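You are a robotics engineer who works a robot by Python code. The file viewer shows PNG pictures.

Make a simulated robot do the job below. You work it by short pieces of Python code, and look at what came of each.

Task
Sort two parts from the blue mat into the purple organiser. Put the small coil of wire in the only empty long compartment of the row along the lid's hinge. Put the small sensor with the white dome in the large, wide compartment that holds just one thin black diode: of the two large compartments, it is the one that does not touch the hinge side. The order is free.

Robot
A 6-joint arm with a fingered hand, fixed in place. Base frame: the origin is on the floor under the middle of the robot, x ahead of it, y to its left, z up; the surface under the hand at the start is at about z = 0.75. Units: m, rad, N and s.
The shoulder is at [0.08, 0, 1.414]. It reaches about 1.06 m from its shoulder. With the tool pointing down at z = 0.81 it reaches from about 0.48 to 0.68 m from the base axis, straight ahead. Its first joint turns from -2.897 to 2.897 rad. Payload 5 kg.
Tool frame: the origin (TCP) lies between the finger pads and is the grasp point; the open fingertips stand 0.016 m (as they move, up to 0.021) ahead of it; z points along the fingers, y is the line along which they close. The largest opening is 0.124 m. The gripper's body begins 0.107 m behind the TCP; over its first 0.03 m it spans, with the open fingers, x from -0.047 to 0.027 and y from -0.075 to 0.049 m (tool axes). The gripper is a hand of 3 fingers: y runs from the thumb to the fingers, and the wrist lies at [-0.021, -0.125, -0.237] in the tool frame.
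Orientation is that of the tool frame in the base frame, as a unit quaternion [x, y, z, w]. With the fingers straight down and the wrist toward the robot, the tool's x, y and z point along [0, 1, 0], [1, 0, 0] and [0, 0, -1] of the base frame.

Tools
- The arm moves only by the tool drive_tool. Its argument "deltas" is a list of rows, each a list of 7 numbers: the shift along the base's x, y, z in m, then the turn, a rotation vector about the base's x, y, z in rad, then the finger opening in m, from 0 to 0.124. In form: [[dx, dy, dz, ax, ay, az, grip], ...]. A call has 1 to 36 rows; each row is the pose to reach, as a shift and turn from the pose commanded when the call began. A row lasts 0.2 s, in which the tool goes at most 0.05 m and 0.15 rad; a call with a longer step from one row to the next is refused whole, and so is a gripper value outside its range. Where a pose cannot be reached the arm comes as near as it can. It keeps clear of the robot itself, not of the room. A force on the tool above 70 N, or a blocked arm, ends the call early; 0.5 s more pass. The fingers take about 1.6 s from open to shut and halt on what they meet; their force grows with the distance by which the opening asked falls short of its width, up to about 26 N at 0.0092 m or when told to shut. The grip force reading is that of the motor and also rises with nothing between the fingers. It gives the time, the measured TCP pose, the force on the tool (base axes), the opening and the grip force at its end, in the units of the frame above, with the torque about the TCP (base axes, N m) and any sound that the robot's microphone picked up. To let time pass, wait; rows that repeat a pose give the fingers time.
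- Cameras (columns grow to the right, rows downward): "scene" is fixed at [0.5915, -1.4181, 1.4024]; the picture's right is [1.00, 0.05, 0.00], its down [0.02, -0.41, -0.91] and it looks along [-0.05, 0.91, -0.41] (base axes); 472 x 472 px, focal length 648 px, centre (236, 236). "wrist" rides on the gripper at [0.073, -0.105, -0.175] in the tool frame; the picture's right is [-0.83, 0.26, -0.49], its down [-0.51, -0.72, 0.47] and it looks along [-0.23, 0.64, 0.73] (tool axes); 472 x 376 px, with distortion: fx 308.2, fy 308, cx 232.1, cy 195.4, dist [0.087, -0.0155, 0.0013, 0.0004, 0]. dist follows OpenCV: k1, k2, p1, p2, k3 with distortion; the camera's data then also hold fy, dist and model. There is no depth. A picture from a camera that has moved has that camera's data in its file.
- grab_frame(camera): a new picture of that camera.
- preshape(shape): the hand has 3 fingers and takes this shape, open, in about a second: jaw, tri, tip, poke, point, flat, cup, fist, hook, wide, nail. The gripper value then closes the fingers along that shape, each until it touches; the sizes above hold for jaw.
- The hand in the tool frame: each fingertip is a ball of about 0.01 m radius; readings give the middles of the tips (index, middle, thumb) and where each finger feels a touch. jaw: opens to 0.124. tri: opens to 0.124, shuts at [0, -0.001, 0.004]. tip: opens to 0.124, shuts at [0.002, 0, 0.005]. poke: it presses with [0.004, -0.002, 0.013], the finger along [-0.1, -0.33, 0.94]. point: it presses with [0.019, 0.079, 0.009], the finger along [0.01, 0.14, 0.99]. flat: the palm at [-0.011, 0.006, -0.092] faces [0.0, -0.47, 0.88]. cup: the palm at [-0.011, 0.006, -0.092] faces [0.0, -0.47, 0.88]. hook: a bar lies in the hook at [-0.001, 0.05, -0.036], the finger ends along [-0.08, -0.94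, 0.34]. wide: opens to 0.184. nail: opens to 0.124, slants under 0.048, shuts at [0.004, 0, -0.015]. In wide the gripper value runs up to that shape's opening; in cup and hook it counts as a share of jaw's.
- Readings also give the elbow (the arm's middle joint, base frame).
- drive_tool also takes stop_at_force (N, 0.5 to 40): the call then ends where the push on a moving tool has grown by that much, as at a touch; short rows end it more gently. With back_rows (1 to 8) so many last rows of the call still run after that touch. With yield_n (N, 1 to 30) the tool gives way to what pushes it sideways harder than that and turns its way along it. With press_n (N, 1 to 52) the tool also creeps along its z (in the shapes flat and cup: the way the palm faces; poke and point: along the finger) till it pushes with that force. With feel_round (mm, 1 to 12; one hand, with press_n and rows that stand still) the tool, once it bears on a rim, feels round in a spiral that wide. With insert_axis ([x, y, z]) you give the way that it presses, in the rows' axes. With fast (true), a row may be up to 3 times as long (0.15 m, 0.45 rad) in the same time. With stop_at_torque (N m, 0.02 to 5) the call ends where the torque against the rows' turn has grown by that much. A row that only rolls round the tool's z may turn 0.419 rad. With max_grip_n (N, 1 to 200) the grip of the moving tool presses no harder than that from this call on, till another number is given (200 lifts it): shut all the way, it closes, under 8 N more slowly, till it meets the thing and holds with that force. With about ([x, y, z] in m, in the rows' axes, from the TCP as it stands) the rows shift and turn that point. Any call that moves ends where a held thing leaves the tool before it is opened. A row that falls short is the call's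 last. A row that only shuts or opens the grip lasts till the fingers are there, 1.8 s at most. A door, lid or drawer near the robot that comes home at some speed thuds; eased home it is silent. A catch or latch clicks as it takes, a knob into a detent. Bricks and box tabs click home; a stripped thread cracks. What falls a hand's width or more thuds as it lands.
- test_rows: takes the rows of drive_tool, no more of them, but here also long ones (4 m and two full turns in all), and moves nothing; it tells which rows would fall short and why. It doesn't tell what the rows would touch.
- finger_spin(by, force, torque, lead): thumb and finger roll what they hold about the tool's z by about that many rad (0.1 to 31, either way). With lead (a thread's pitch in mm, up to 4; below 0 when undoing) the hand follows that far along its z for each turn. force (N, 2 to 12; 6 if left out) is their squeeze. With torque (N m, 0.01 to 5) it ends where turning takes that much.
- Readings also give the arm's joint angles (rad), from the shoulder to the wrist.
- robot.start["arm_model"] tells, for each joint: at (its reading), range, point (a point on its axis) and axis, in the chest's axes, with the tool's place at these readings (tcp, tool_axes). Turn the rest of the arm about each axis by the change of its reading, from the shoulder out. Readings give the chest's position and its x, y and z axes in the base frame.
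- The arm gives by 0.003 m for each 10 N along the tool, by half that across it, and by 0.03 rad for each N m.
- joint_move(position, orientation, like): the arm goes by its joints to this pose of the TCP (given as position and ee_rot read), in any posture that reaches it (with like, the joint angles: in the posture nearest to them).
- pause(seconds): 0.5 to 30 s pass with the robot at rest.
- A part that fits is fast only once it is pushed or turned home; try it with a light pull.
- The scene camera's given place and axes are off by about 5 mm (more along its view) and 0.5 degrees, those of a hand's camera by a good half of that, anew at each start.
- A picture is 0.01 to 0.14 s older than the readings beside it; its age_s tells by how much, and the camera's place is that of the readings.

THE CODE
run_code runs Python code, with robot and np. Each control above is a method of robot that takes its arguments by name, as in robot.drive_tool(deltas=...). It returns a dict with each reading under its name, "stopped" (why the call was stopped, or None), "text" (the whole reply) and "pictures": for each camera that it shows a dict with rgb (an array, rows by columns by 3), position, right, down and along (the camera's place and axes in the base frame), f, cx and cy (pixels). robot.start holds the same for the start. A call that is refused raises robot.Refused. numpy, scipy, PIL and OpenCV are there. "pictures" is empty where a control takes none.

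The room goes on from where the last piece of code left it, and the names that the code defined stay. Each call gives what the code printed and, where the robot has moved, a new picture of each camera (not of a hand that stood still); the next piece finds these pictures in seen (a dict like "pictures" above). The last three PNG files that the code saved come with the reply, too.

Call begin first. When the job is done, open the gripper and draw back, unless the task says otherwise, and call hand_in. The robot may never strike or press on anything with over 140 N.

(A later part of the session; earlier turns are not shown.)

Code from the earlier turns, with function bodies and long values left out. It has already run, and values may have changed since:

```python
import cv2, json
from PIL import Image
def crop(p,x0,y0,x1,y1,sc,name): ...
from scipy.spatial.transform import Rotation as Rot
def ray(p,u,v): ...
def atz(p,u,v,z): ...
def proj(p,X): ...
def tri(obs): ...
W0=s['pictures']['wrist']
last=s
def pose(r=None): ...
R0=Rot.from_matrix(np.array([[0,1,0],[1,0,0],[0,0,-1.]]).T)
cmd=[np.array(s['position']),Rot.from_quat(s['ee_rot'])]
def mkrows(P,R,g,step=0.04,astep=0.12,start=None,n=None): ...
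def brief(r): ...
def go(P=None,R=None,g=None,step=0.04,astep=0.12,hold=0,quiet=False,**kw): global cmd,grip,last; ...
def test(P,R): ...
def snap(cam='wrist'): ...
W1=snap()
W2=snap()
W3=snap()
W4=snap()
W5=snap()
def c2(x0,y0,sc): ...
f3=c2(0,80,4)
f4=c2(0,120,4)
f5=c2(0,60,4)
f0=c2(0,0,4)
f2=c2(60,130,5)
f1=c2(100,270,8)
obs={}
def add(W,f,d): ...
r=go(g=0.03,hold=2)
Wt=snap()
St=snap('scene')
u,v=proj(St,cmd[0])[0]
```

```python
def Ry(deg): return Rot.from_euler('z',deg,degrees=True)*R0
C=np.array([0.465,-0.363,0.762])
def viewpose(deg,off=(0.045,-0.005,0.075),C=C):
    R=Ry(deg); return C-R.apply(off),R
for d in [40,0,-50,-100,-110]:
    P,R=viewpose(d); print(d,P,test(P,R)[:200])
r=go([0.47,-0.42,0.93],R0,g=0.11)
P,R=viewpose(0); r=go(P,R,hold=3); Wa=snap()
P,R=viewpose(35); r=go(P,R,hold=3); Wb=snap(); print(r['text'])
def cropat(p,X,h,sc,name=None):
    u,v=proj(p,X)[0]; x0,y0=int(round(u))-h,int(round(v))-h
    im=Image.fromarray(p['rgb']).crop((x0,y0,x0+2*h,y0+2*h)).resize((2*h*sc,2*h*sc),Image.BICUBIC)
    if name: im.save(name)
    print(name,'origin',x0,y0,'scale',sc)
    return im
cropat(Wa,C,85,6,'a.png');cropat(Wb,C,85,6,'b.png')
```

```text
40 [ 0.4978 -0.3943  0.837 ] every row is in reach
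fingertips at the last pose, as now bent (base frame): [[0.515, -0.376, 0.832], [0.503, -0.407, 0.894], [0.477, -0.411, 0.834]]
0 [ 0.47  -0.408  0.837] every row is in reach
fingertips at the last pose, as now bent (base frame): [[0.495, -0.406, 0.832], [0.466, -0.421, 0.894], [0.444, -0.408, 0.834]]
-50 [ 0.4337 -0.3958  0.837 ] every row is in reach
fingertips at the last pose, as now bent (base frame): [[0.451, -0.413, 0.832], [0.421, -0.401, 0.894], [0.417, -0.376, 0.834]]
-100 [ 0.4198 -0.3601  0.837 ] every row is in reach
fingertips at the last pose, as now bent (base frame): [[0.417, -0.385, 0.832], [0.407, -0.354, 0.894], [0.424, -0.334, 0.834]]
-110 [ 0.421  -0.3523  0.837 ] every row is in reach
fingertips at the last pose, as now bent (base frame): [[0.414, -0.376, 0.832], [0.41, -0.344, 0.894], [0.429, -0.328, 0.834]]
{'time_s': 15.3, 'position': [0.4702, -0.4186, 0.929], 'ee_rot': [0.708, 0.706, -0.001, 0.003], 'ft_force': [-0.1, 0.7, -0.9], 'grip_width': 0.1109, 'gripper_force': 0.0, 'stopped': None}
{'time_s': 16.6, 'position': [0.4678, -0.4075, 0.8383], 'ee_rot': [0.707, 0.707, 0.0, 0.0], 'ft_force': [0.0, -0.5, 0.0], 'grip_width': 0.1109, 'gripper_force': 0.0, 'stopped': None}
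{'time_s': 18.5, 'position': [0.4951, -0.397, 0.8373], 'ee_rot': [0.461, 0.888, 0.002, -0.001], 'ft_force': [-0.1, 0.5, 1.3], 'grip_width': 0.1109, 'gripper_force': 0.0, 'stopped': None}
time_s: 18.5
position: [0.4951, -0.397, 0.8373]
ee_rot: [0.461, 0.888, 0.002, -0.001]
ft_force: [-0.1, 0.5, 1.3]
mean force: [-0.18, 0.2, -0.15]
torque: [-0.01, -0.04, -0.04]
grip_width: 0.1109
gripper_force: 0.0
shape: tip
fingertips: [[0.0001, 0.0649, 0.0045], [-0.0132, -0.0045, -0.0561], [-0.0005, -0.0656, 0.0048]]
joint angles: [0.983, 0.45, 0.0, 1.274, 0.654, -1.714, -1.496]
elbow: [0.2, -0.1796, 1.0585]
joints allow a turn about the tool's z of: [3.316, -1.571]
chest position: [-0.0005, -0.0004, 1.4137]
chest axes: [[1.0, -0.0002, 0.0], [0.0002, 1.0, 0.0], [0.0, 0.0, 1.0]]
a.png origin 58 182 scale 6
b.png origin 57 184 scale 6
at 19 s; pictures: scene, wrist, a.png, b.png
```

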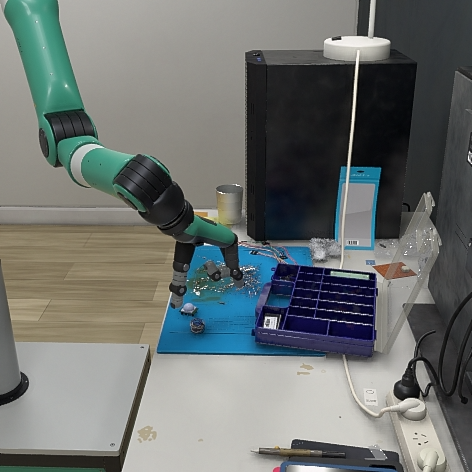

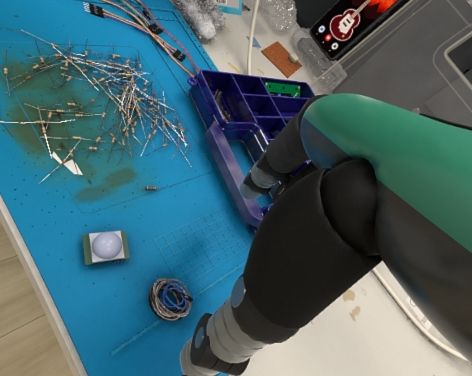

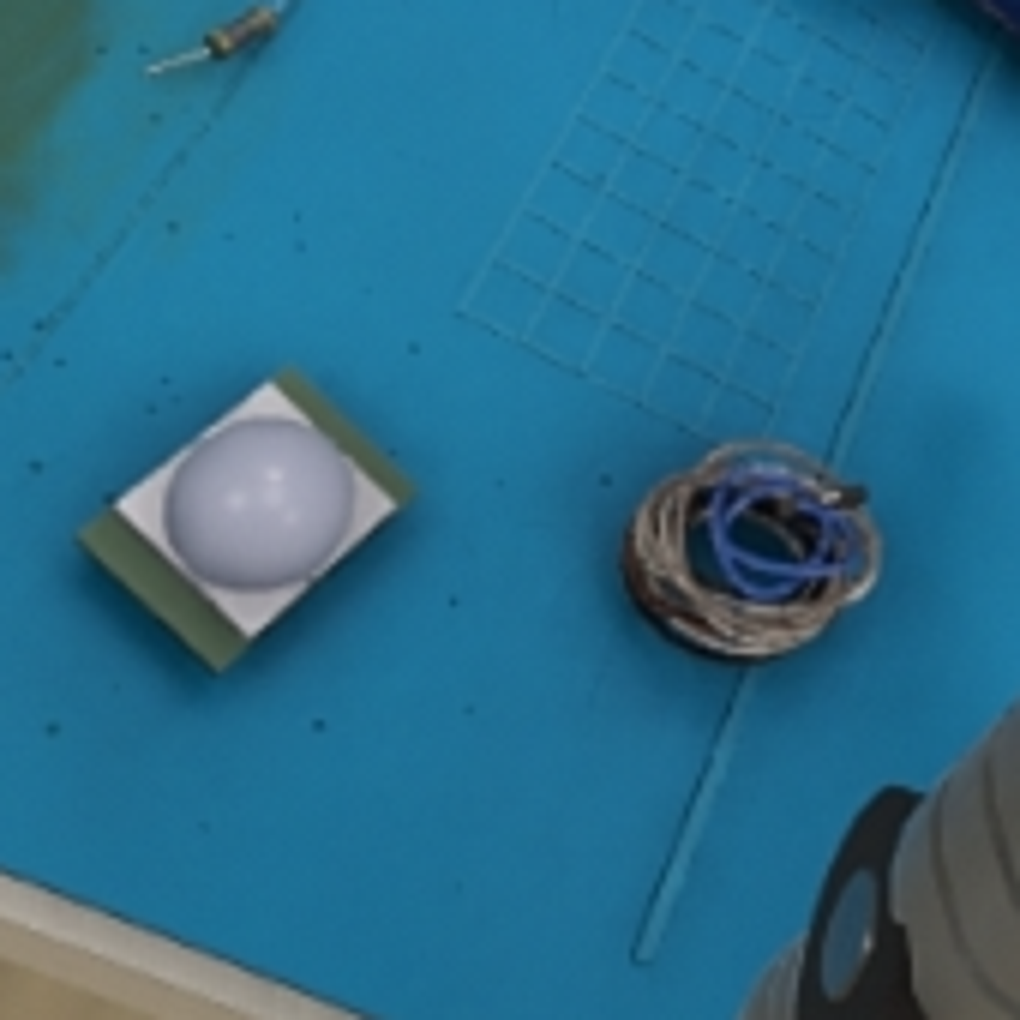

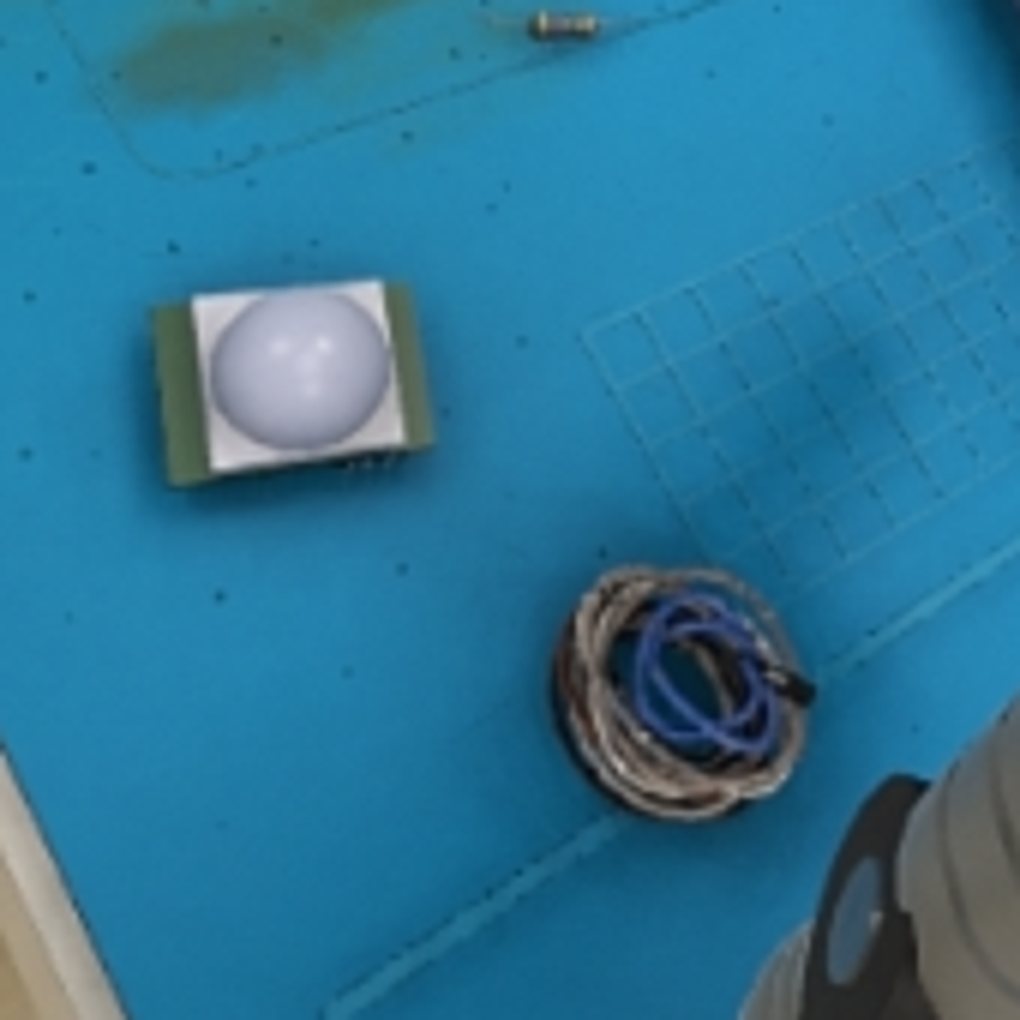

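```python
P,R=viewpose(-45); r=go(P+[0,0,0.01],R,hold=3); Wc=snap()
P,R=viewpose(-105); r=go(P,R,hold=3); Wd=snap(); print(r['text'])
cropat(Wc,C,85,6,'a.png');cropat(Wd,C,85,6,'b.png')
Sd=snap('scene')
cropat(Sd,C+[0,0,0.05],80,6,'c.png')
```

```text
{'time_s': 21.6, 'position': [0.4351, -0.3982, 0.8468], 'ee_rot': [0.924, 0.383, 0.003, -0.001], 'ft_force': [-0.1, 0.4, -0.2], 'grip_width': 0.1109, 'gripper_force': 0.0, 'stopped': None}
{'time_s': 24.1, 'position': [0.4189, -0.3563, 0.8374], 'ee_rot': [0.992, -0.13, 0.001, 0.001], 'ft_force': [0.1, -0.2, -1.0], 'grip_width': 0.1109, 'gripper_force': 0.0, 'stopped': None}
time_s: 24.1
position: [0.4189, -0.3563, 0.8374]
ee_rot: [0.992, -0.13, 0.001, 0.001]
ft_force: [0.1, -0.2, -1.0]
mean force: [-0.37, 0.32, 0.01]
torque: [0.01, 0.02, 0.0]
grip_width: 0.1109
gripper_force: 0.0
shape: tip
fingertips: [[0.0001, 0.0649, 0.0045], [-0.0132, -0.0045, -0.0561], [-0.0005, -0.0656, 0.0048]]
joint angles: [0.581, 0.044, 0.0, 1.836, -0.611, -1.632, 1.134]
elbow: [0.1269, -0.032, 1.0012]
joints allow a turn about the tool's z of: [0.698, -2.793]
chest position: [-0.0005, -0.0003, 1.4137]
chest axes: [[1.0, -0.0002, 0.0], [0.0002, 1.0, 0.0], [0.0, 0.0, 1.0]]
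a.png origin 54 188 scale 6
b.png origin 57 184 scale 6
c.png origin 118 214 scale 6
at 24 s; pictures: scene, wrist, a.png, b.png, c.png
```

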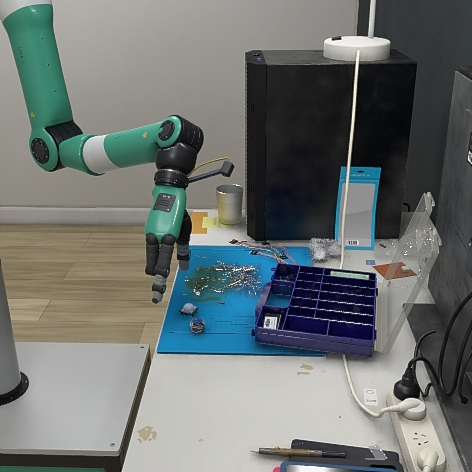

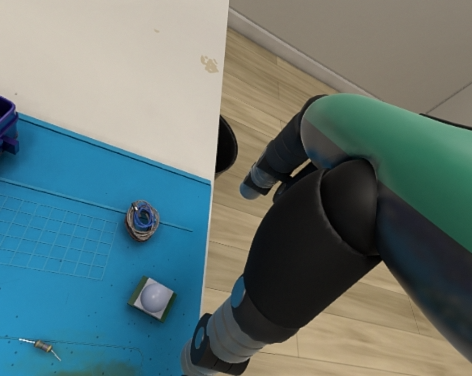

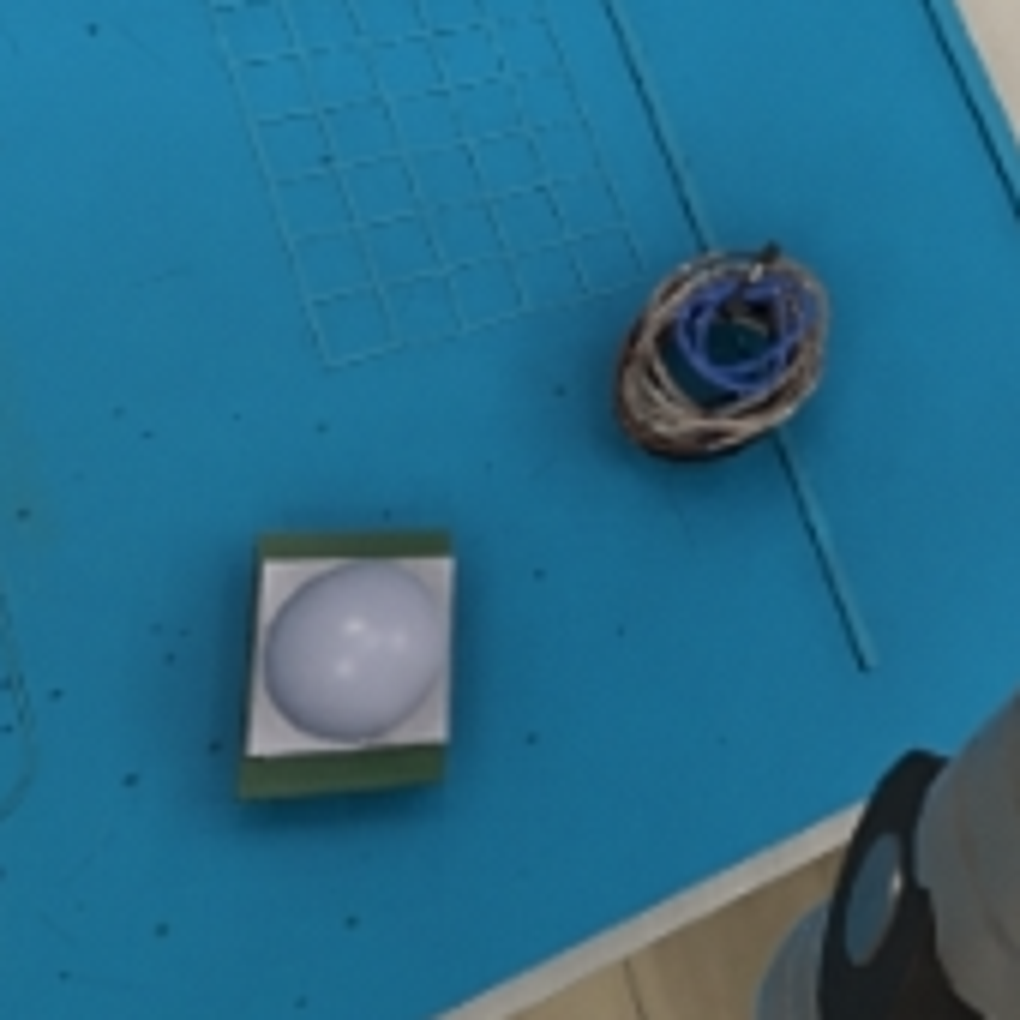

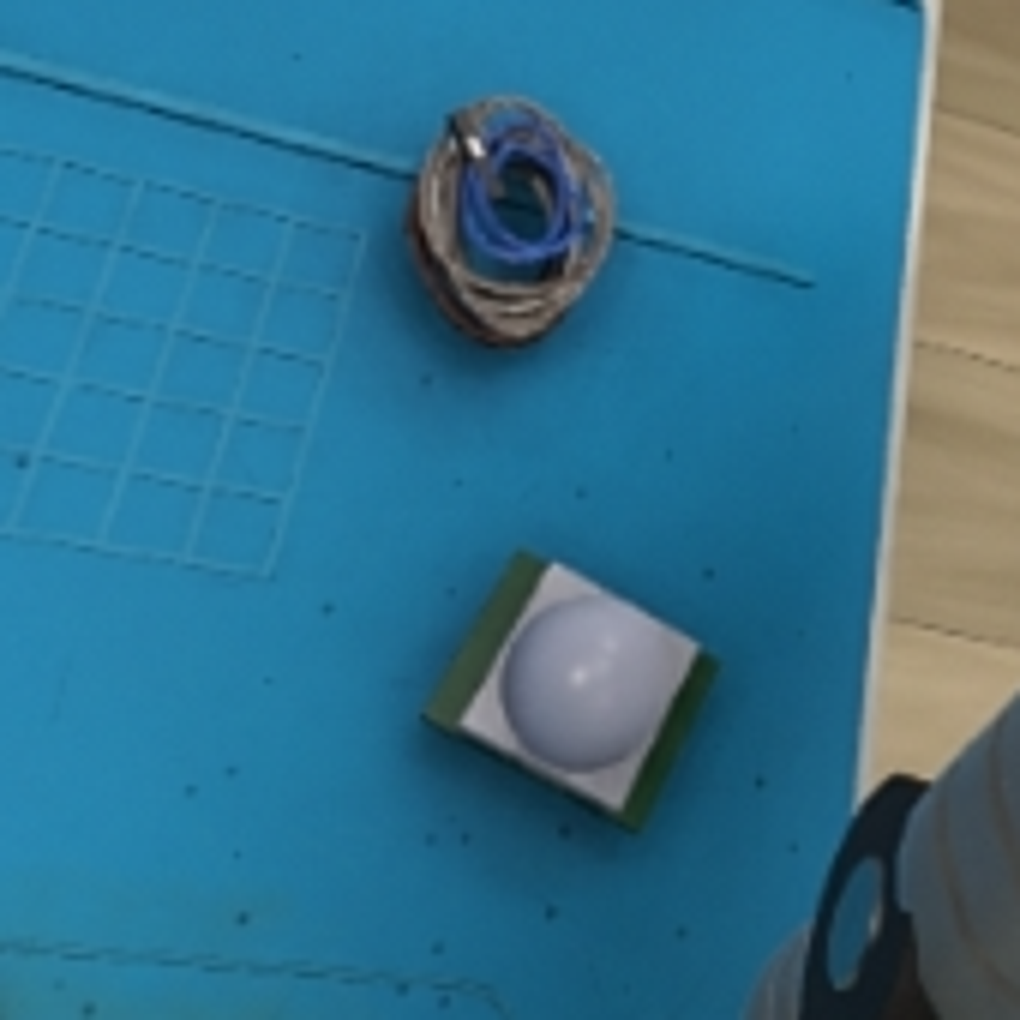

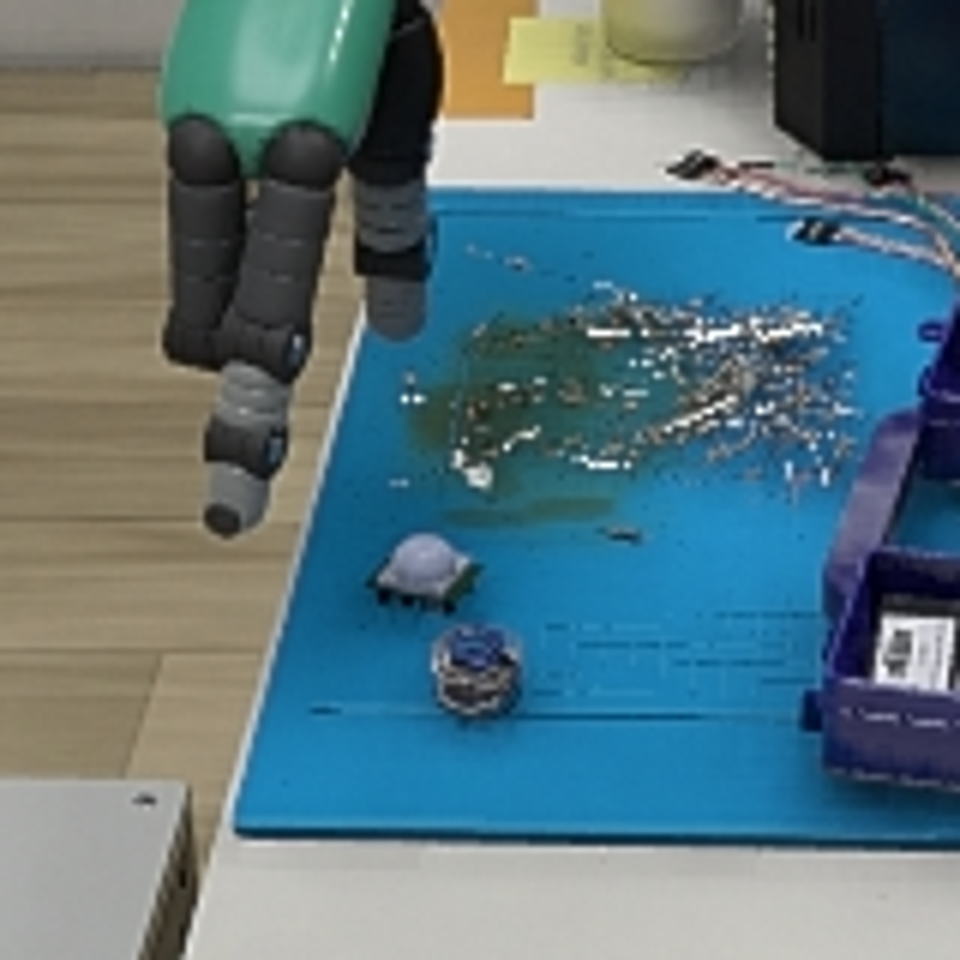

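```python
add(Wa,c2(58,182,6),dict(s1=(272,381),s2=(399,506),s3=(250,638),s4=(116,507),p1=(288,364),p2=(418,492),p3=(221,674),p4=(78,536),g=(457,314),m1=(53,729),m2=(319,725),m3=(606,480),m4=(453,601),m5=(414,348),m6=(36,466),m7=(172,228),tipc=(862,494)))
add(Wb,c2(57,184,6),dict(s1=(381,280),s2=(406,444),s3=(212,471),s4=(192,296),p1=(408,283),p2=(435,445),p3=(171,488),p4=(151,308),g=(583,333),m1=(26,454),m2=(220,597),m3=(602,553),m4=(403,569),m5=(521,341),m6=(174,247),m7=(407,136),tipc=(812,695)))
add(Wc,c2(54,188,6),dict(s1=(263,560),s2=(455,557),s3=(447,743),s4=(246,756),p1=(259,535),p2=(452,531),p3=(442,779),p4=(238,800),g=(329,368),m1=(351,921),m2=(532,738),m3=(559,391),m4=(539,574),m5=(322,427),m6=(215,747),m7=(23,513),tipc=(774,247)))
add(Wd,c2(57,184,6),dict(s1=(459,725),s2=(553,562),s3=(699,646),s4=(621,810),p1=(421,715),p2=(521,549),p3=(720,662),p4=(639,831),g=(270,577),m1=(759,781),m2=(709,573),m3=(426,380),m4=(581,493),m5=(327,608),m6=(565,831),m7=(242,918),tipc=(452,120)))
from scipy.optimize import least_squares
def corr(p,x):
    M=np.stack([p['right'],p['down'],p['along']],1)
    U,_,Vt=np.linalg.svd(M);M=U@Vt
    M2=M@Rot.from_rotvec(x[:3]).as_matrix()
    q=dict(p);q['right'],q['down'],q['along']=M2.T;q['position']=p['position']+M@x[3:6];return q
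keys=[k for k in obs if len(obs[k])>1 and k not in('dome','coil')]
views=[]
for k in keys:
    for o in obs[k]:
        if not any(o[0] is v for v in views): views.append(o[0])
vi=lambda p:[i for i,v in enumerate(views) if v is p][0]
X0=np.array([tri(obs[k])[0] for k in keys])
nv=len(views)
byv=[[(j,u,v) for j,k in enumerate(keys) for p,u,v in obs[k] if p is W] for W in views]
def res(x):
    m=x[:6];e=x[6:6+6*nv].reshape(nv,6);X=x[6+6*nv:].reshape(-1,3);out=[]
    for i,W in enumerate(views):
        b=np.array(byv[i]);q=corr(W,m+e[i])
        out.append(((proj(q,X[b[:,0].astype(int)])-b[:,1:])/0.35).ravel())
    out+= [m[:3]/0.006,m[3:]/0.003,(e[:,:3]/0.001).ravel(),(e[:,3:]/0.0003).ravel()]
    return np.concatenate(out)
sol=least_squares(res,np.r_[np.zeros(6+6*nv),X0.ravel()],loss='soft_l1',x_scale='jac')
MC=sol.x[:6];print('mount',MC,'rms',np.sqrt(np.mean(sol.fun**2)));print(sol.x[6:6+6*nv].reshape(nv,6))
PT=dict(zip(keys,sol.x[6+6*nv:].reshape(-1,3)))
for k in keys: print(k,PT[k])
cW=lambda W:corr(W,MC)
def ortho(p,c,z,half,res_=0.0001,ang=0):
    n=int(2*half/res_);a=(np.arange(n)-n/2+.5)*res_
    U,V_=np.meshgrid(a,-a);ca,sa=np.cos(np.radians(ang)),np.sin(np.radians(ang))
    X=np.stack([c[0]+ca*U-sa*V_,c[1]+sa*U+ca*V_,np.full_like(U,z)],-1).reshape(-1,3)
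    uv=proj(p,X).reshape(n,n,2).astype(np.float32)
    return cv2.remap(p['rgb'],uv[...,0],uv[...,1],cv2.INTER_CUBIC)
def grid(im,step,col=(255,255,0)):
    im=im.copy();n=im.shape[0];o=im.copy()
    for k in range(-50,51):
        t=int(n/2+k*step)
        if 0<=t<n: cv2.line(o,(t,0),(t,n),col if k else (255,0,0),1);cv2.line(o,(0,t),(n,t),col if k else (255,0,0),1)
    return cv2.addWeighted(im,.6,o,.4,0)
cc=[0.477,-0.3935]
ims=[grid(ortho(cW(W),cc,0.762,0.025),50) for W in (Wa,Wb,Wc,Wd)]
Image.fromarray(np.vstack([np.hstack(ims[:2]),np.hstack(ims[2:])])).save('a.png')
for W in (Wa,Wb,Wc,Wd): print(cW(W)['position']-[*cc,0.762])
```

```text
mount [-0.008   0.0047  0.0006  0.0012  0.0028 -0.0005] rms 1.9853961629100978
[[ 0.0003 -0.0003  0.0003 -0.0001 -0.0001 -0.    ]
 [-0.0002 -0.     -0.0002  0.      0.     -0.0001]
 [ 0.0004 -0.0008 -0.0006 -0.     -0.     -0.    ]
 [-0.0007  0.0018  0.0006  0.0001  0.      0.0001]
 [-0.0006  0.0004 -0.0003  0.0001  0.0002 -0.    ]
 [ 0.0004  0.0006 -0.0003  0.0001 -0.0001  0.0001]
 [ 0.0006  0.0001  0.0004  0.     -0.0003 -0.    ]
 [-0.0001 -0.0004  0.0001 -0.0002  0.      0.0001]
 [-0.0011 -0.0004 -0.0002 -0.0001  0.0005 -0.    ]
 [ 0.0004 -0.0001  0.0002  0.     -0.0002 -0.0001]]
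A1 [ 0.8174 -0.2633  0.7929]
A2 [ 0.8127 -0.2969  0.7916]
A3 [ 0.8066 -0.3308  0.7919]
A4 [ 0.8001 -0.3652  0.7921]
A5 [ 0.7936 -0.399   0.7924]
A6 [ 0.7881 -0.4326  0.7918]
B1 [ 0.7163 -0.2447  0.7929]
B2 [ 0.7096 -0.2793  0.7936]
B3 [ 0.7041 -0.3129  0.7933]
B4 [ 0.698  -0.3474  0.793 ]
B5 [ 0.6921 -0.381   0.7931]
B6 [ 0.6867 -0.4136  0.7934]
C1 [ 0.7118 -0.4211  0.794 ]
C2 [ 0.7038 -0.47    0.7937]
C3 [ 0.6377 -0.4068  0.7922]
C4 [ 0.6273 -0.4571  0.7942]
diode [ 0.6649 -0.447   0.7658]
led [ 0.7627 -0.4581  0.7654]
ring [ 0.669  -0.3278  0.7662]
pot [ 0.7518 -0.2392  0.7821]
brd [ 0.8594 -0.1852  0.7527]
stain [ 0.6959 -0.517   0.7526]
dot [ 0.5969 -0.497   0.7529]
s1 [ 0.4634 -0.331   0.7634]
s2 [ 0.4558 -0.3532  0.7635]
s3 [ 0.4337 -0.3455  0.7631]
s4 [ 0.441  -0.3235  0.7636]
p1 [ 0.4674 -0.332   0.7605]
p2 [ 0.4596 -0.3546  0.7609]
p3 [ 0.4296 -0.3447  0.7603]
p4 [ 0.4372 -0.322   0.7606]
g [ 0.4887 -0.3477  0.7542]
m1 [ 0.4189 -0.3317  0.7535]
m2 [ 0.4306 -0.3587  0.7536]
m3 [ 0.4758 -0.3778  0.7538]
m4 [ 0.4512 -0.3665  0.7536]
m5 [ 0.4807 -0.3449  0.7535]
m6 [ 0.4428 -0.3193  0.7684]
m7 [ 0.4808 -0.3089  0.7534]
tipc [ 0.4838 -0.4099  0.7717]
[-0.1163  0.0569  0.2505]
[-0.1109 -0.0079  0.2504]
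[-0.0668  0.1209  0.2613]
[0.0395 0.1232 0.2495]
at 24 s; pictures: a.png
```

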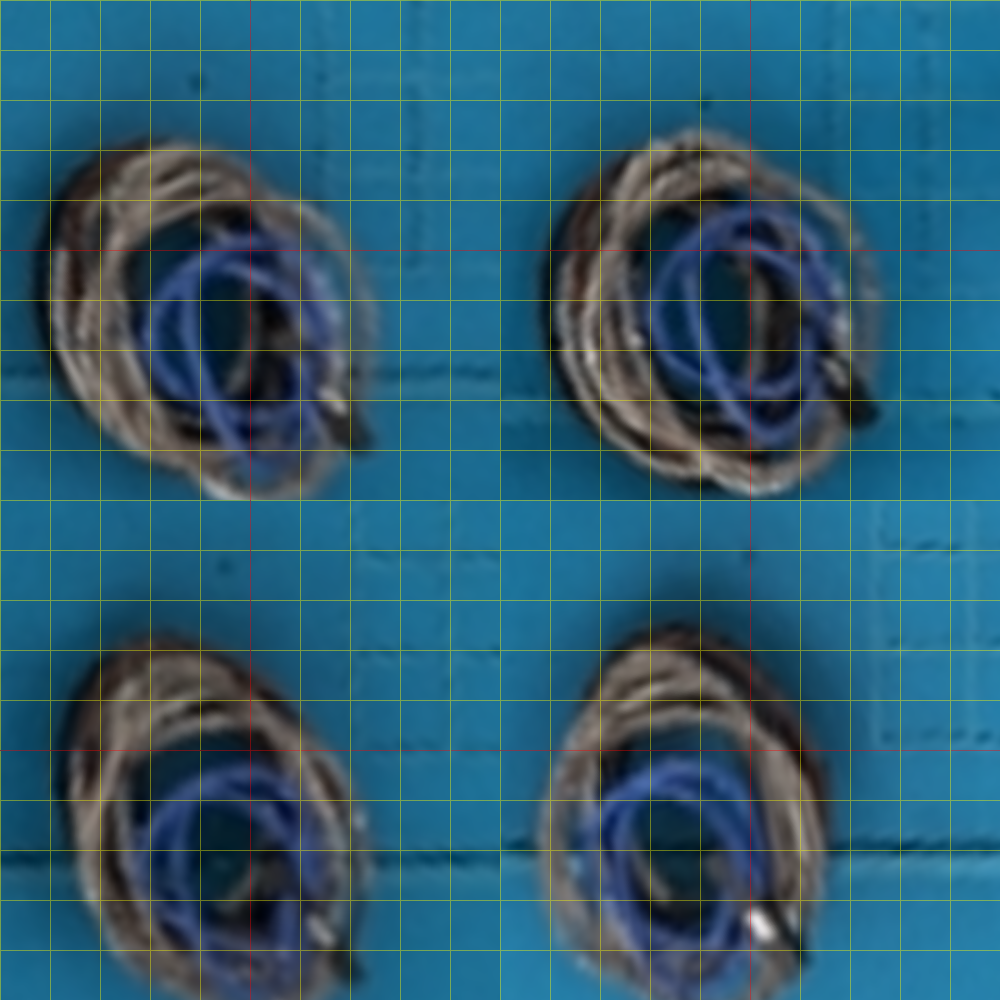

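```python
obs['m6']=[o for o in obs['m6'] if o[0] is not Wb][:3]
obs.pop('m6')
keys=[k for k in obs if len(obs[k])>1 and k not in('dome','coil')]
X0=np.array([tri(obs[k])[0] for k in keys])
byv=[[(j,u,v) for j,k in enumerate(keys) for p,u,v in obs[k] if p is W] for W in views]
sol=least_squares(res,np.r_[np.zeros(6+6*nv),X0.ravel()],loss='soft_l1',x_scale='jac')
MC=sol.x[:6];print('mount',MC,'rms',np.sqrt(np.mean(sol.fun**2)))
PT=dict(zip(keys,sol.x[6+6*nv:].reshape(-1,3)))
for k in 'A1 A2 B1 B2 A6 B6 C1 C2 C3 C4 diode s1 s2 s3 s4 p1 p2 p3 p4 g m1 tipc'.split(): print(k,PT[k])
cc=np.array([0.472,-0.399])
def mask(W):
    p=cW(W);u,v=proj(p,[*cc,0.762])[0];x0,y0=int(u)-32,int(v)-32
    im=cv2.resize(p['rgb'][y0:y0+64,x0:x0+64],None,fx=8,fy=8,interpolation=cv2.INTER_CUBIC).astype(float)
    m=((im[...,0]/(im[...,1]+1))>0.55).astype(np.uint8)
    m=cv2.morphologyEx(m,cv2.MORPH_CLOSE,np.ones((9,9),np.uint8))
    n,l,st,ce=cv2.connectedComponentsWithStats(m);k=1+np.argmin([np.linalg.norm(c-256)+(1e3 if s_[4]<3000 else 0) for c,s_ in zip(ce[1:],st[1:])])
    h=cv2.convexHull(np.argwhere(l==k)[:,::-1].astype(np.int32));M=np.zeros_like(m);cv2.fillPoly(M,[h],1)
    o=im.astype(np.uint8).copy();cv2.polylines(o,[h],True,(255,255,0),1)
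    return p,x0,y0,M,o
ms=[mask(W) for W in (Wa,Wb,Wc,Wd,W2)]
Image.fromarray(np.vstack([np.hstack([m[4] for m in ms[:2]]),np.hstack([m[4] for m in ms[2:4]])])).save('a.png')
a=np.arange(-0.025,0.025,0.0002);U,V_=np.meshgrid(a,a)
for z in [0.755,0.758,0.761,0.764,0.767,0.770,0.773,0.776]:
    X=np.stack([cc[0]+U.ravel(),cc[1]+V_.ravel(),np.full(U.size,z)],1);ok=np.ones(len(X),bool)
    for p,x0,y0,M,_ in ms:
        uv=((proj(p,X)-[x0,y0]+.5)*8).astype(int).clip(0,511);ok&=M[uv[:,1],uv[:,0]]>0
    Y=X[ok,:2];c=Y.mean(0)
    w=[np.ptp(Y@[np.cos(t),np.sin(t)]) for t in np.radians(np.arange(0,180,15))]
    ev,evec=np.linalg.eigh(np.cov(Y.T))
    print(z,c,np.round(np.array(w)*1000,1),'major',np.degrees(np.arctan2(evec[1,1],evec[0,1]))%180)
ims=[grid(ortho(cW(W),cc,0.765,0.025),50) for W in (Wa,Wb,Wc,Wd)]
Image.fromarray(np.vstack([np.hstack(ims[:2]),np.hstack(ims[2:])])).save('b.png')
```

```text
mount [-0.0081  0.0053  0.0001  0.0011  0.0026 -0.0006] rms 0.5766523139158635
A1 [ 0.8176 -0.2633  0.7927]
A2 [ 0.813  -0.2969  0.7915]
B1 [ 0.7165 -0.2446  0.7927]
B2 [ 0.7098 -0.2793  0.7934]
A6 [ 0.7883 -0.4327  0.7918]
B6 [ 0.6869 -0.4136  0.7934]
C1 [ 0.712  -0.4212  0.794 ]
C2 [ 0.7039 -0.47    0.7938]
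C3 [ 0.6378 -0.4068  0.7922]
C4 [ 0.6274 -0.4571  0.7943]
diode [ 0.6651 -0.4471  0.7659]
s1 [ 0.4634 -0.331   0.7637]
s2 [ 0.4558 -0.3531  0.7638]
s3 [ 0.4337 -0.3455  0.7634]
s4 [ 0.4411 -0.3235  0.7639]
p1 [ 0.4674 -0.3319  0.7608]
p2 [ 0.4596 -0.3546  0.7612]
p3 [ 0.4297 -0.3447  0.7606]
p4 [ 0.4372 -0.322   0.7609]
g [ 0.4887 -0.3476  0.7545]
m1 [ 0.419  -0.3317  0.7538]
tipc [ 0.4839 -0.4098  0.772 ]
0.755 [ 0.4726 -0.4017] [24.2 23.8 23.8 25.5 28.2 31.2 34.2 36.1 36.6 34.6 31.2 26.9] major 110.37961609047225
0.758 [ 0.4723 -0.4009] [25.6 25.8 25.9 27.3 29.7 32.1 35.2 37.3 37.7 35.9 32.3 27.9] major 108.92650738762242
0.761 [ 0.4721 -0.4002] [26.6 27.3 28.  29.3 30.9 33.2 36.2 37.9 37.9 36.3 32.9 28.7] major 106.98545356478624
0.764 [ 0.472  -0.3998] [27.6 28.1 29.2 30.4 31.3 33.4 36.4 37.7 37.6 36.1 33.1 29.5] major 106.40655790242795
0.767 [ 0.4719 -0.3995] [28.6 29.  29.5 30.4 31.  33.4 36.  37.1 37.1 35.6 32.6 29.6] major 107.23670078907519
0.77 [ 0.4717 -0.3993] [28.6 28.4 28.4 29.3 29.8 32.9 35.  36.  36.1 34.8 32.1 29.3] major 110.10758028318976
0.773 [ 0.4712 -0.3987] [26.6 26.6 26.9 27.3 27.2 30.7 33.2 34.8 34.9 33.2 30.7 27.9] major 112.97189225574049
0.776 [ 0.4708 -0.3978] [24.2 24.1 24.2 24.5 24.5 28.3 31.2 33.2 33.4 31.5 28.9 25.9] major 115.38294318369954
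at 24 s; pictures: a.png, b.png
```

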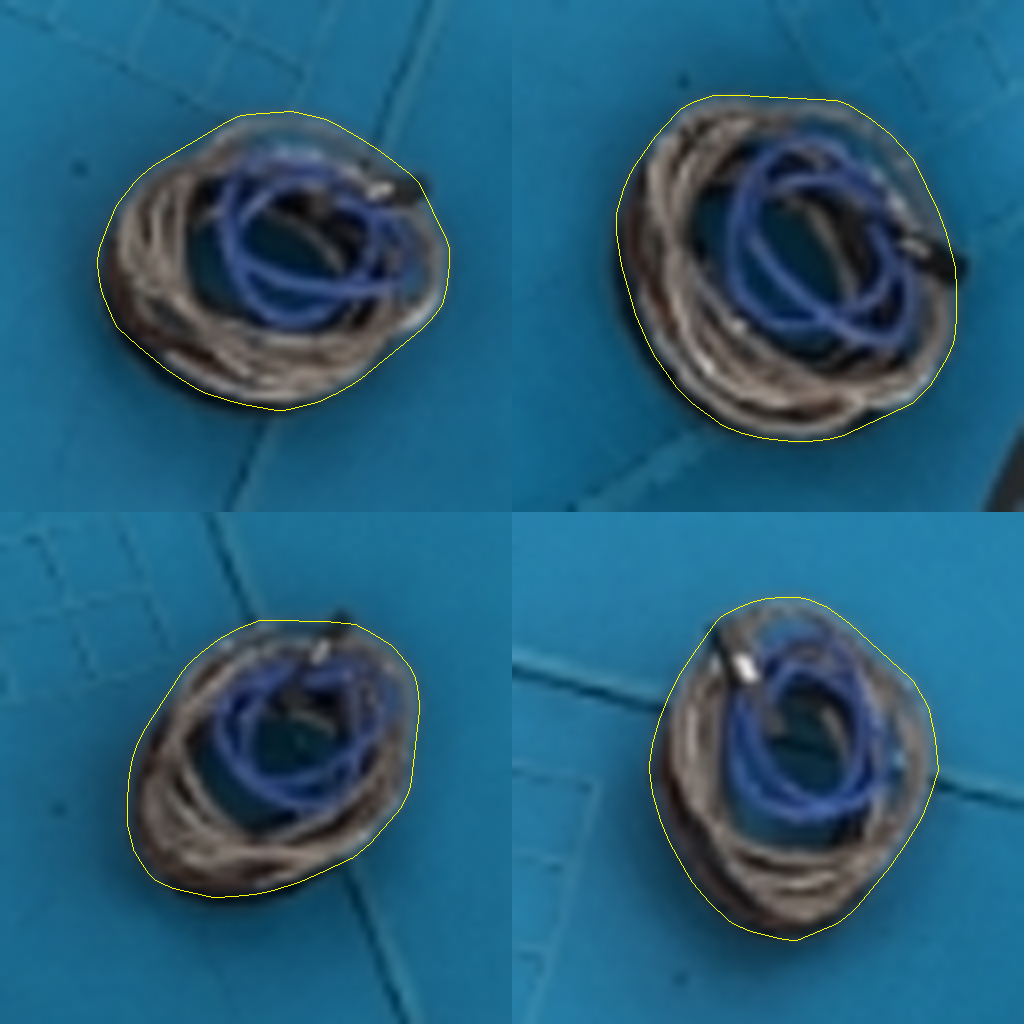

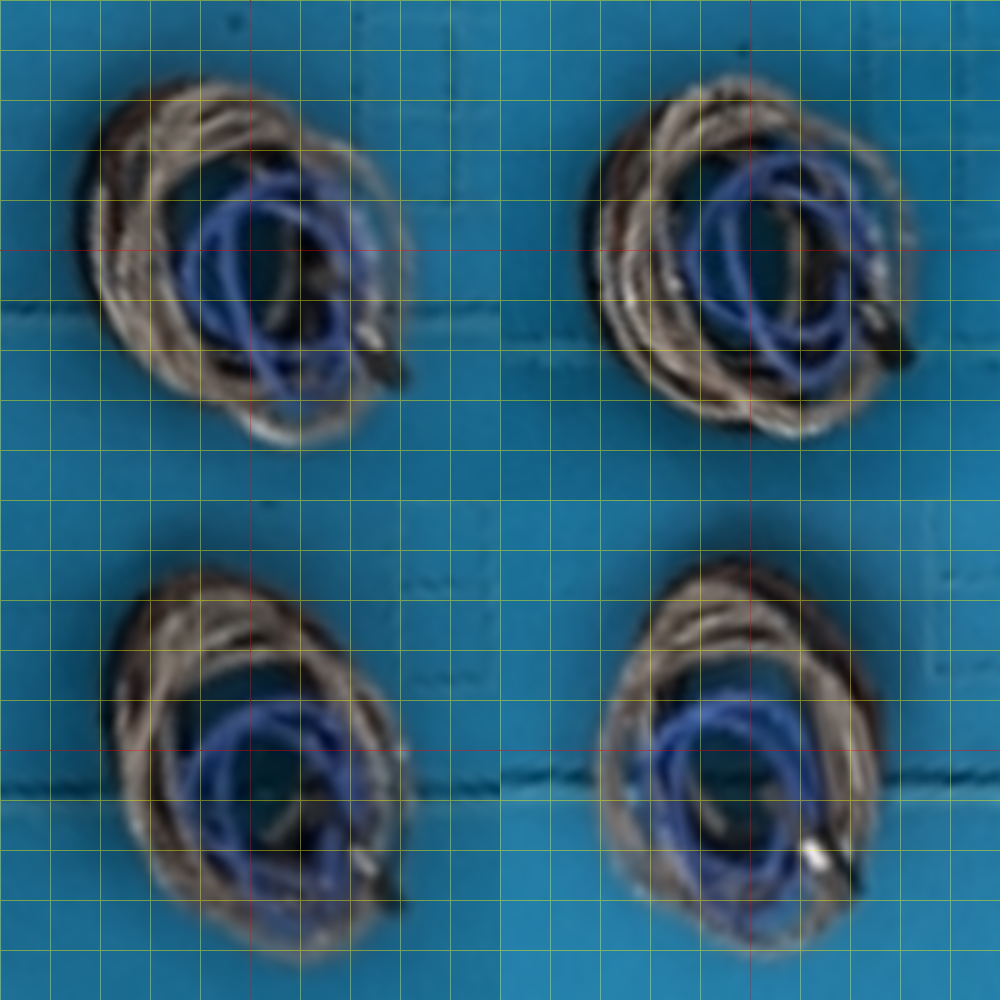

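```python
Bs=np.array([PT['B%d'%i] for i in range(1,7)]);As=np.array([PT['A%d'%i] for i in range(1,7)])
print(np.degrees(np.arctan2(*(As-Bs)[:,[1,0]].T)),np.linalg.norm((As-Bs)[:,:2],axis=1))
d=Bs[-1]-Bs[0];print(np.degrees(np.arctan2(d[1],d[0]))+90)
ANG=-10.0
cs=np.array([0.670,-0.439]);cl=np.array([0.7638,-0.271])
ims=[grid(ortho(cW(W),cs,z,0.05,0.0002,ANG),25) for z in (0.7935,0.7655) for W in (W3,W5)]
Image.fromarray(np.vstack([np.hstack(ims[:2]),np.hstack(ims[2:])])).save('a.png')
ims=[grid(ortho(cW(W),cl,z,0.0625,0.00025,ANG),20) for z in (0.793,0.765) for W in (W3,W4)]
Image.fromarray(np.vstack([np.hstack(ims[:2]),np.hstack(ims[2:])])).save('b.png')
```

```text
[-10.4682  -9.6749  -9.9     -9.911  -10.0738 -10.656 ] [0.1028 0.1046 0.1041 0.1037 0.1031 0.1032]
-9.954961002572475
at 24 s; pictures: a.png, b.png
```

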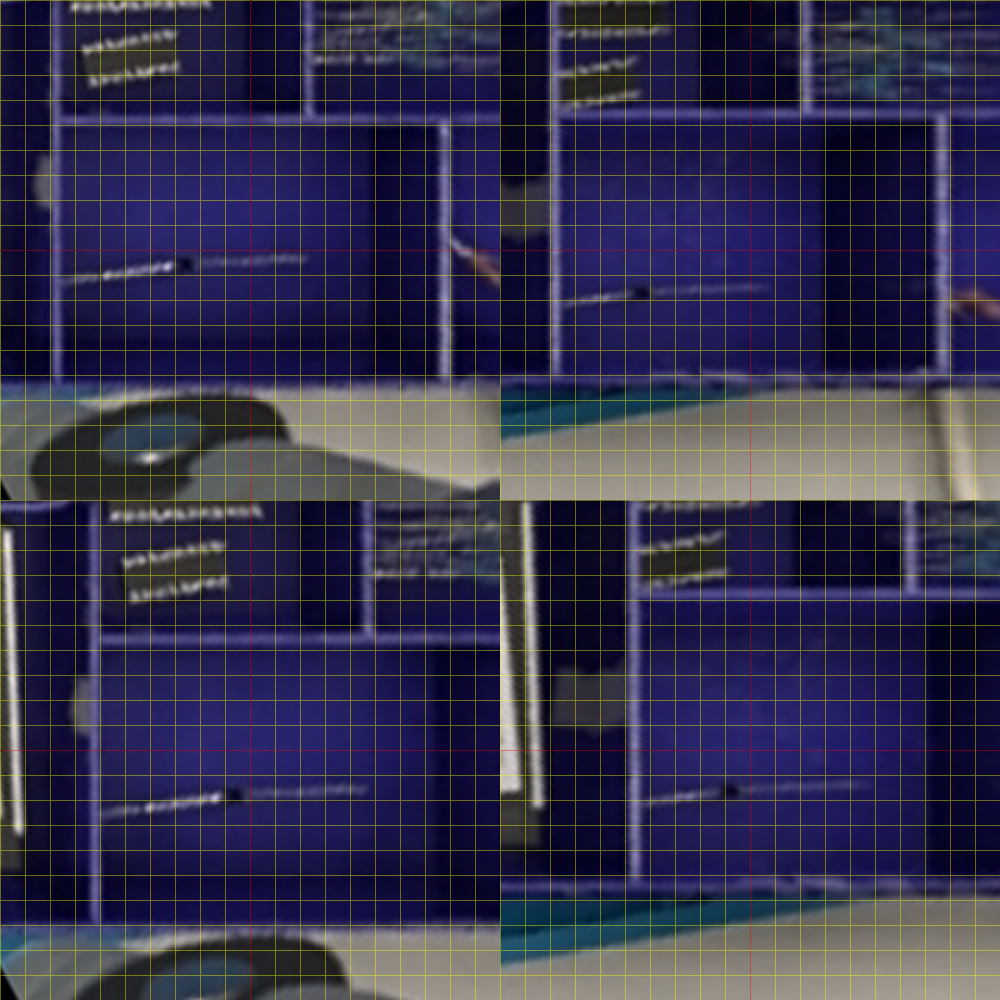

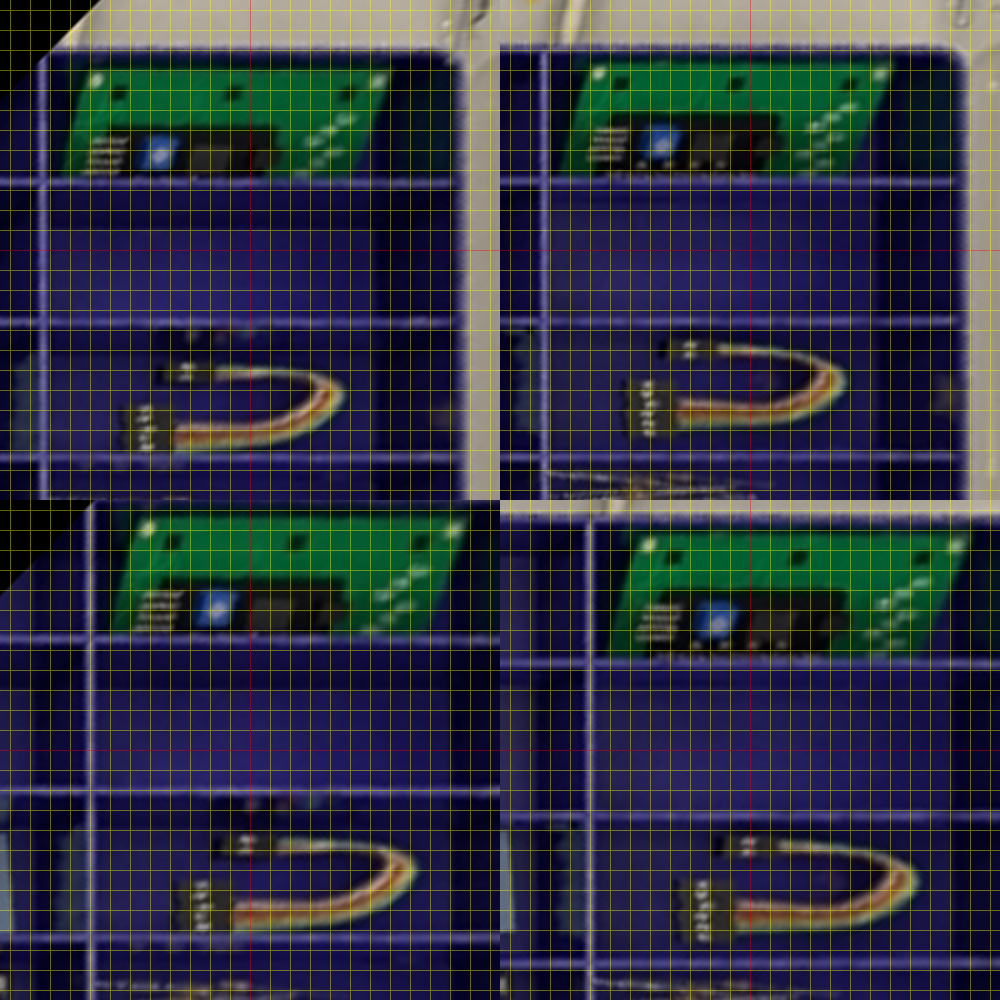

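```python
def tips(r=None):
    r=r or last;p,R=pose(r);return p+R.apply(np.array(r['fingertips']))
def Rg(yaw,a=-0.04): return Ry(yaw)*Rot.from_rotvec([a,0,0])
def fine(P,R=None,tol=0.0005,n=3,**kw):
    # closed-loop trim so that the measured TCP is at P
    global cmd
    P=np.array(P,float)
    for i in range(n):
        e=P-pose()[0]
        if np.linalg.norm(e)<tol: break
        go(cmd[0]+e,R,hold=2,quiet=True,**kw)
    print('fine',pose()[0],'err',P-pose()[0],'cmd-meas',cmd[0]-pose()[0])
SC=np.array([0.4485,-0.3383]);YS=-108.6
r=go([*SC,0.82],Rg(YS),hold=1)
r=go(g=0.024,hold=1);print(r['fingertips'],tips())
r=go(g=0.040,hold=1);print(r['fingertips'],tips())
Rs=Rg(YS)
mid=np.array([0.0012,-0.0005,0.004])
def tcp_for(X,R,m=None): return np.array(X)-R.apply(mid if m is None else m)
P=tcp_for([*SC,0.792],Rs)
go(P,Rs,step=0.015,hold=2);fine(P)
print(tips())
We=snap();Se=snap('scene')
def mark(p,pts,X,h,sc,name,circ=()):
    u,v=proj(p,X)[0]; x0,y0=int(round(u))-h,int(round(v))-h
    im=np.array(Image.fromarray(p['rgb']).crop((x0,y0,x0+2*h,y0+2*h)).resize((2*h*sc,2*h*sc),Image.BICUBIC))
    for q in pts:
        a=(proj(p,q)[0]-[x0,y0]+.5)*sc;cv2.drawMarker(im,tuple(int(t) for t in a),(255,0,0),cv2.MARKER_CROSS,12,1)
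    for q,rad in circ:
        a=(proj(p,q)[0]-[x0,y0]+.5)*sc;rr=rad/((np.array(q)-p['position'])@p['along'])*p['f']*sc
        cv2.circle(im,tuple(int(t) for t in a),int(rr),(255,255,0),1)
    Image.fromarray(im).save(name);print(name,'origin',x0,y0,'scale',sc)
sp=[PT[k] for k in 's1 s2 s3 s4 p1 p2 p3 p4'.split()]
T=tips()
mark(cW(We),sp,[*SC,0.78],75,6,'a.png',[(T[0],0.01),(T[2],0.01)])
mark(Se,sp,[*SC,0.78],45,10,'b.png',[(T[0],0.01),(T[2],0.01)])
```

```text
{'time_s': 24.9, 'position': [0.4501, -0.3394, 0.819], 'ee_rot': [0.987, -0.162, -0.003, 0.02], 'ft_force': [0.3, -0.4, -0.4], 'grip_width': 0.1109, 'gripper_force': 0.0, 'stopped': None}
{'time_s': 27.2, 'position': [0.4499, -0.3394, 0.819], 'ee_rot': [0.987, -0.162, -0.003, 0.019], 'ft_force': [-0.5, 0.6, 0.5], 'grip_width': 0.022, 'gripper_force': 0.1, 'stopped': None}
[[0.0018, 0.0205, 0.0051], [-0.0124, -0.0034, -0.0564], [-0.0005, -0.0229, 0.0039]] [[ 0.445  -0.3596  0.8147]
 [ 0.4399 -0.3302  0.8752]
 [ 0.4567 -0.3177  0.8142]]
{'time_s': 28.4, 'position': [0.4499, -0.3394, 0.819], 'ee_rot': [0.987, -0.162, -0.003, 0.019], 'ft_force': [0.2, -0.1, -0.9], 'grip_width': 0.0363, 'gripper_force': 0.0, 'stopped': None}
[[0.0012, 0.029, 0.0049], [-0.0124, -0.0034, -0.0564], [-0.0011, -0.0305, 0.0039]] [[ 0.4417 -0.3674  0.8152]
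 [ 0.4399 -0.3302  0.8752]
 [ 0.4586 -0.3103  0.8139]]
{'time_s': 29.3, 'position': [0.4461, -0.339, 0.795], 'ee_rot': [0.987, -0.162, -0.003, 0.019], 'ft_force': [0.4, 0.7, 0.3], 'grip_width': 0.0363, 'gripper_force': 0.0, 'stopped': None}
fine [ 0.4469 -0.3388  0.7969] err [ 0.0004  0.0006 -0.0009] cmd-meas [ 0.001   0.0002 -0.0005]
[[ 0.4387 -0.3668  0.7931]
 [ 0.4369 -0.3296  0.8531]
 [ 0.4569 -0.3095  0.7911]]
a.png origin 145 187 scale 6
b.png origin 146 257 scale 10
at 31 s; pictures: scene, wrist, a.png, b.png
```

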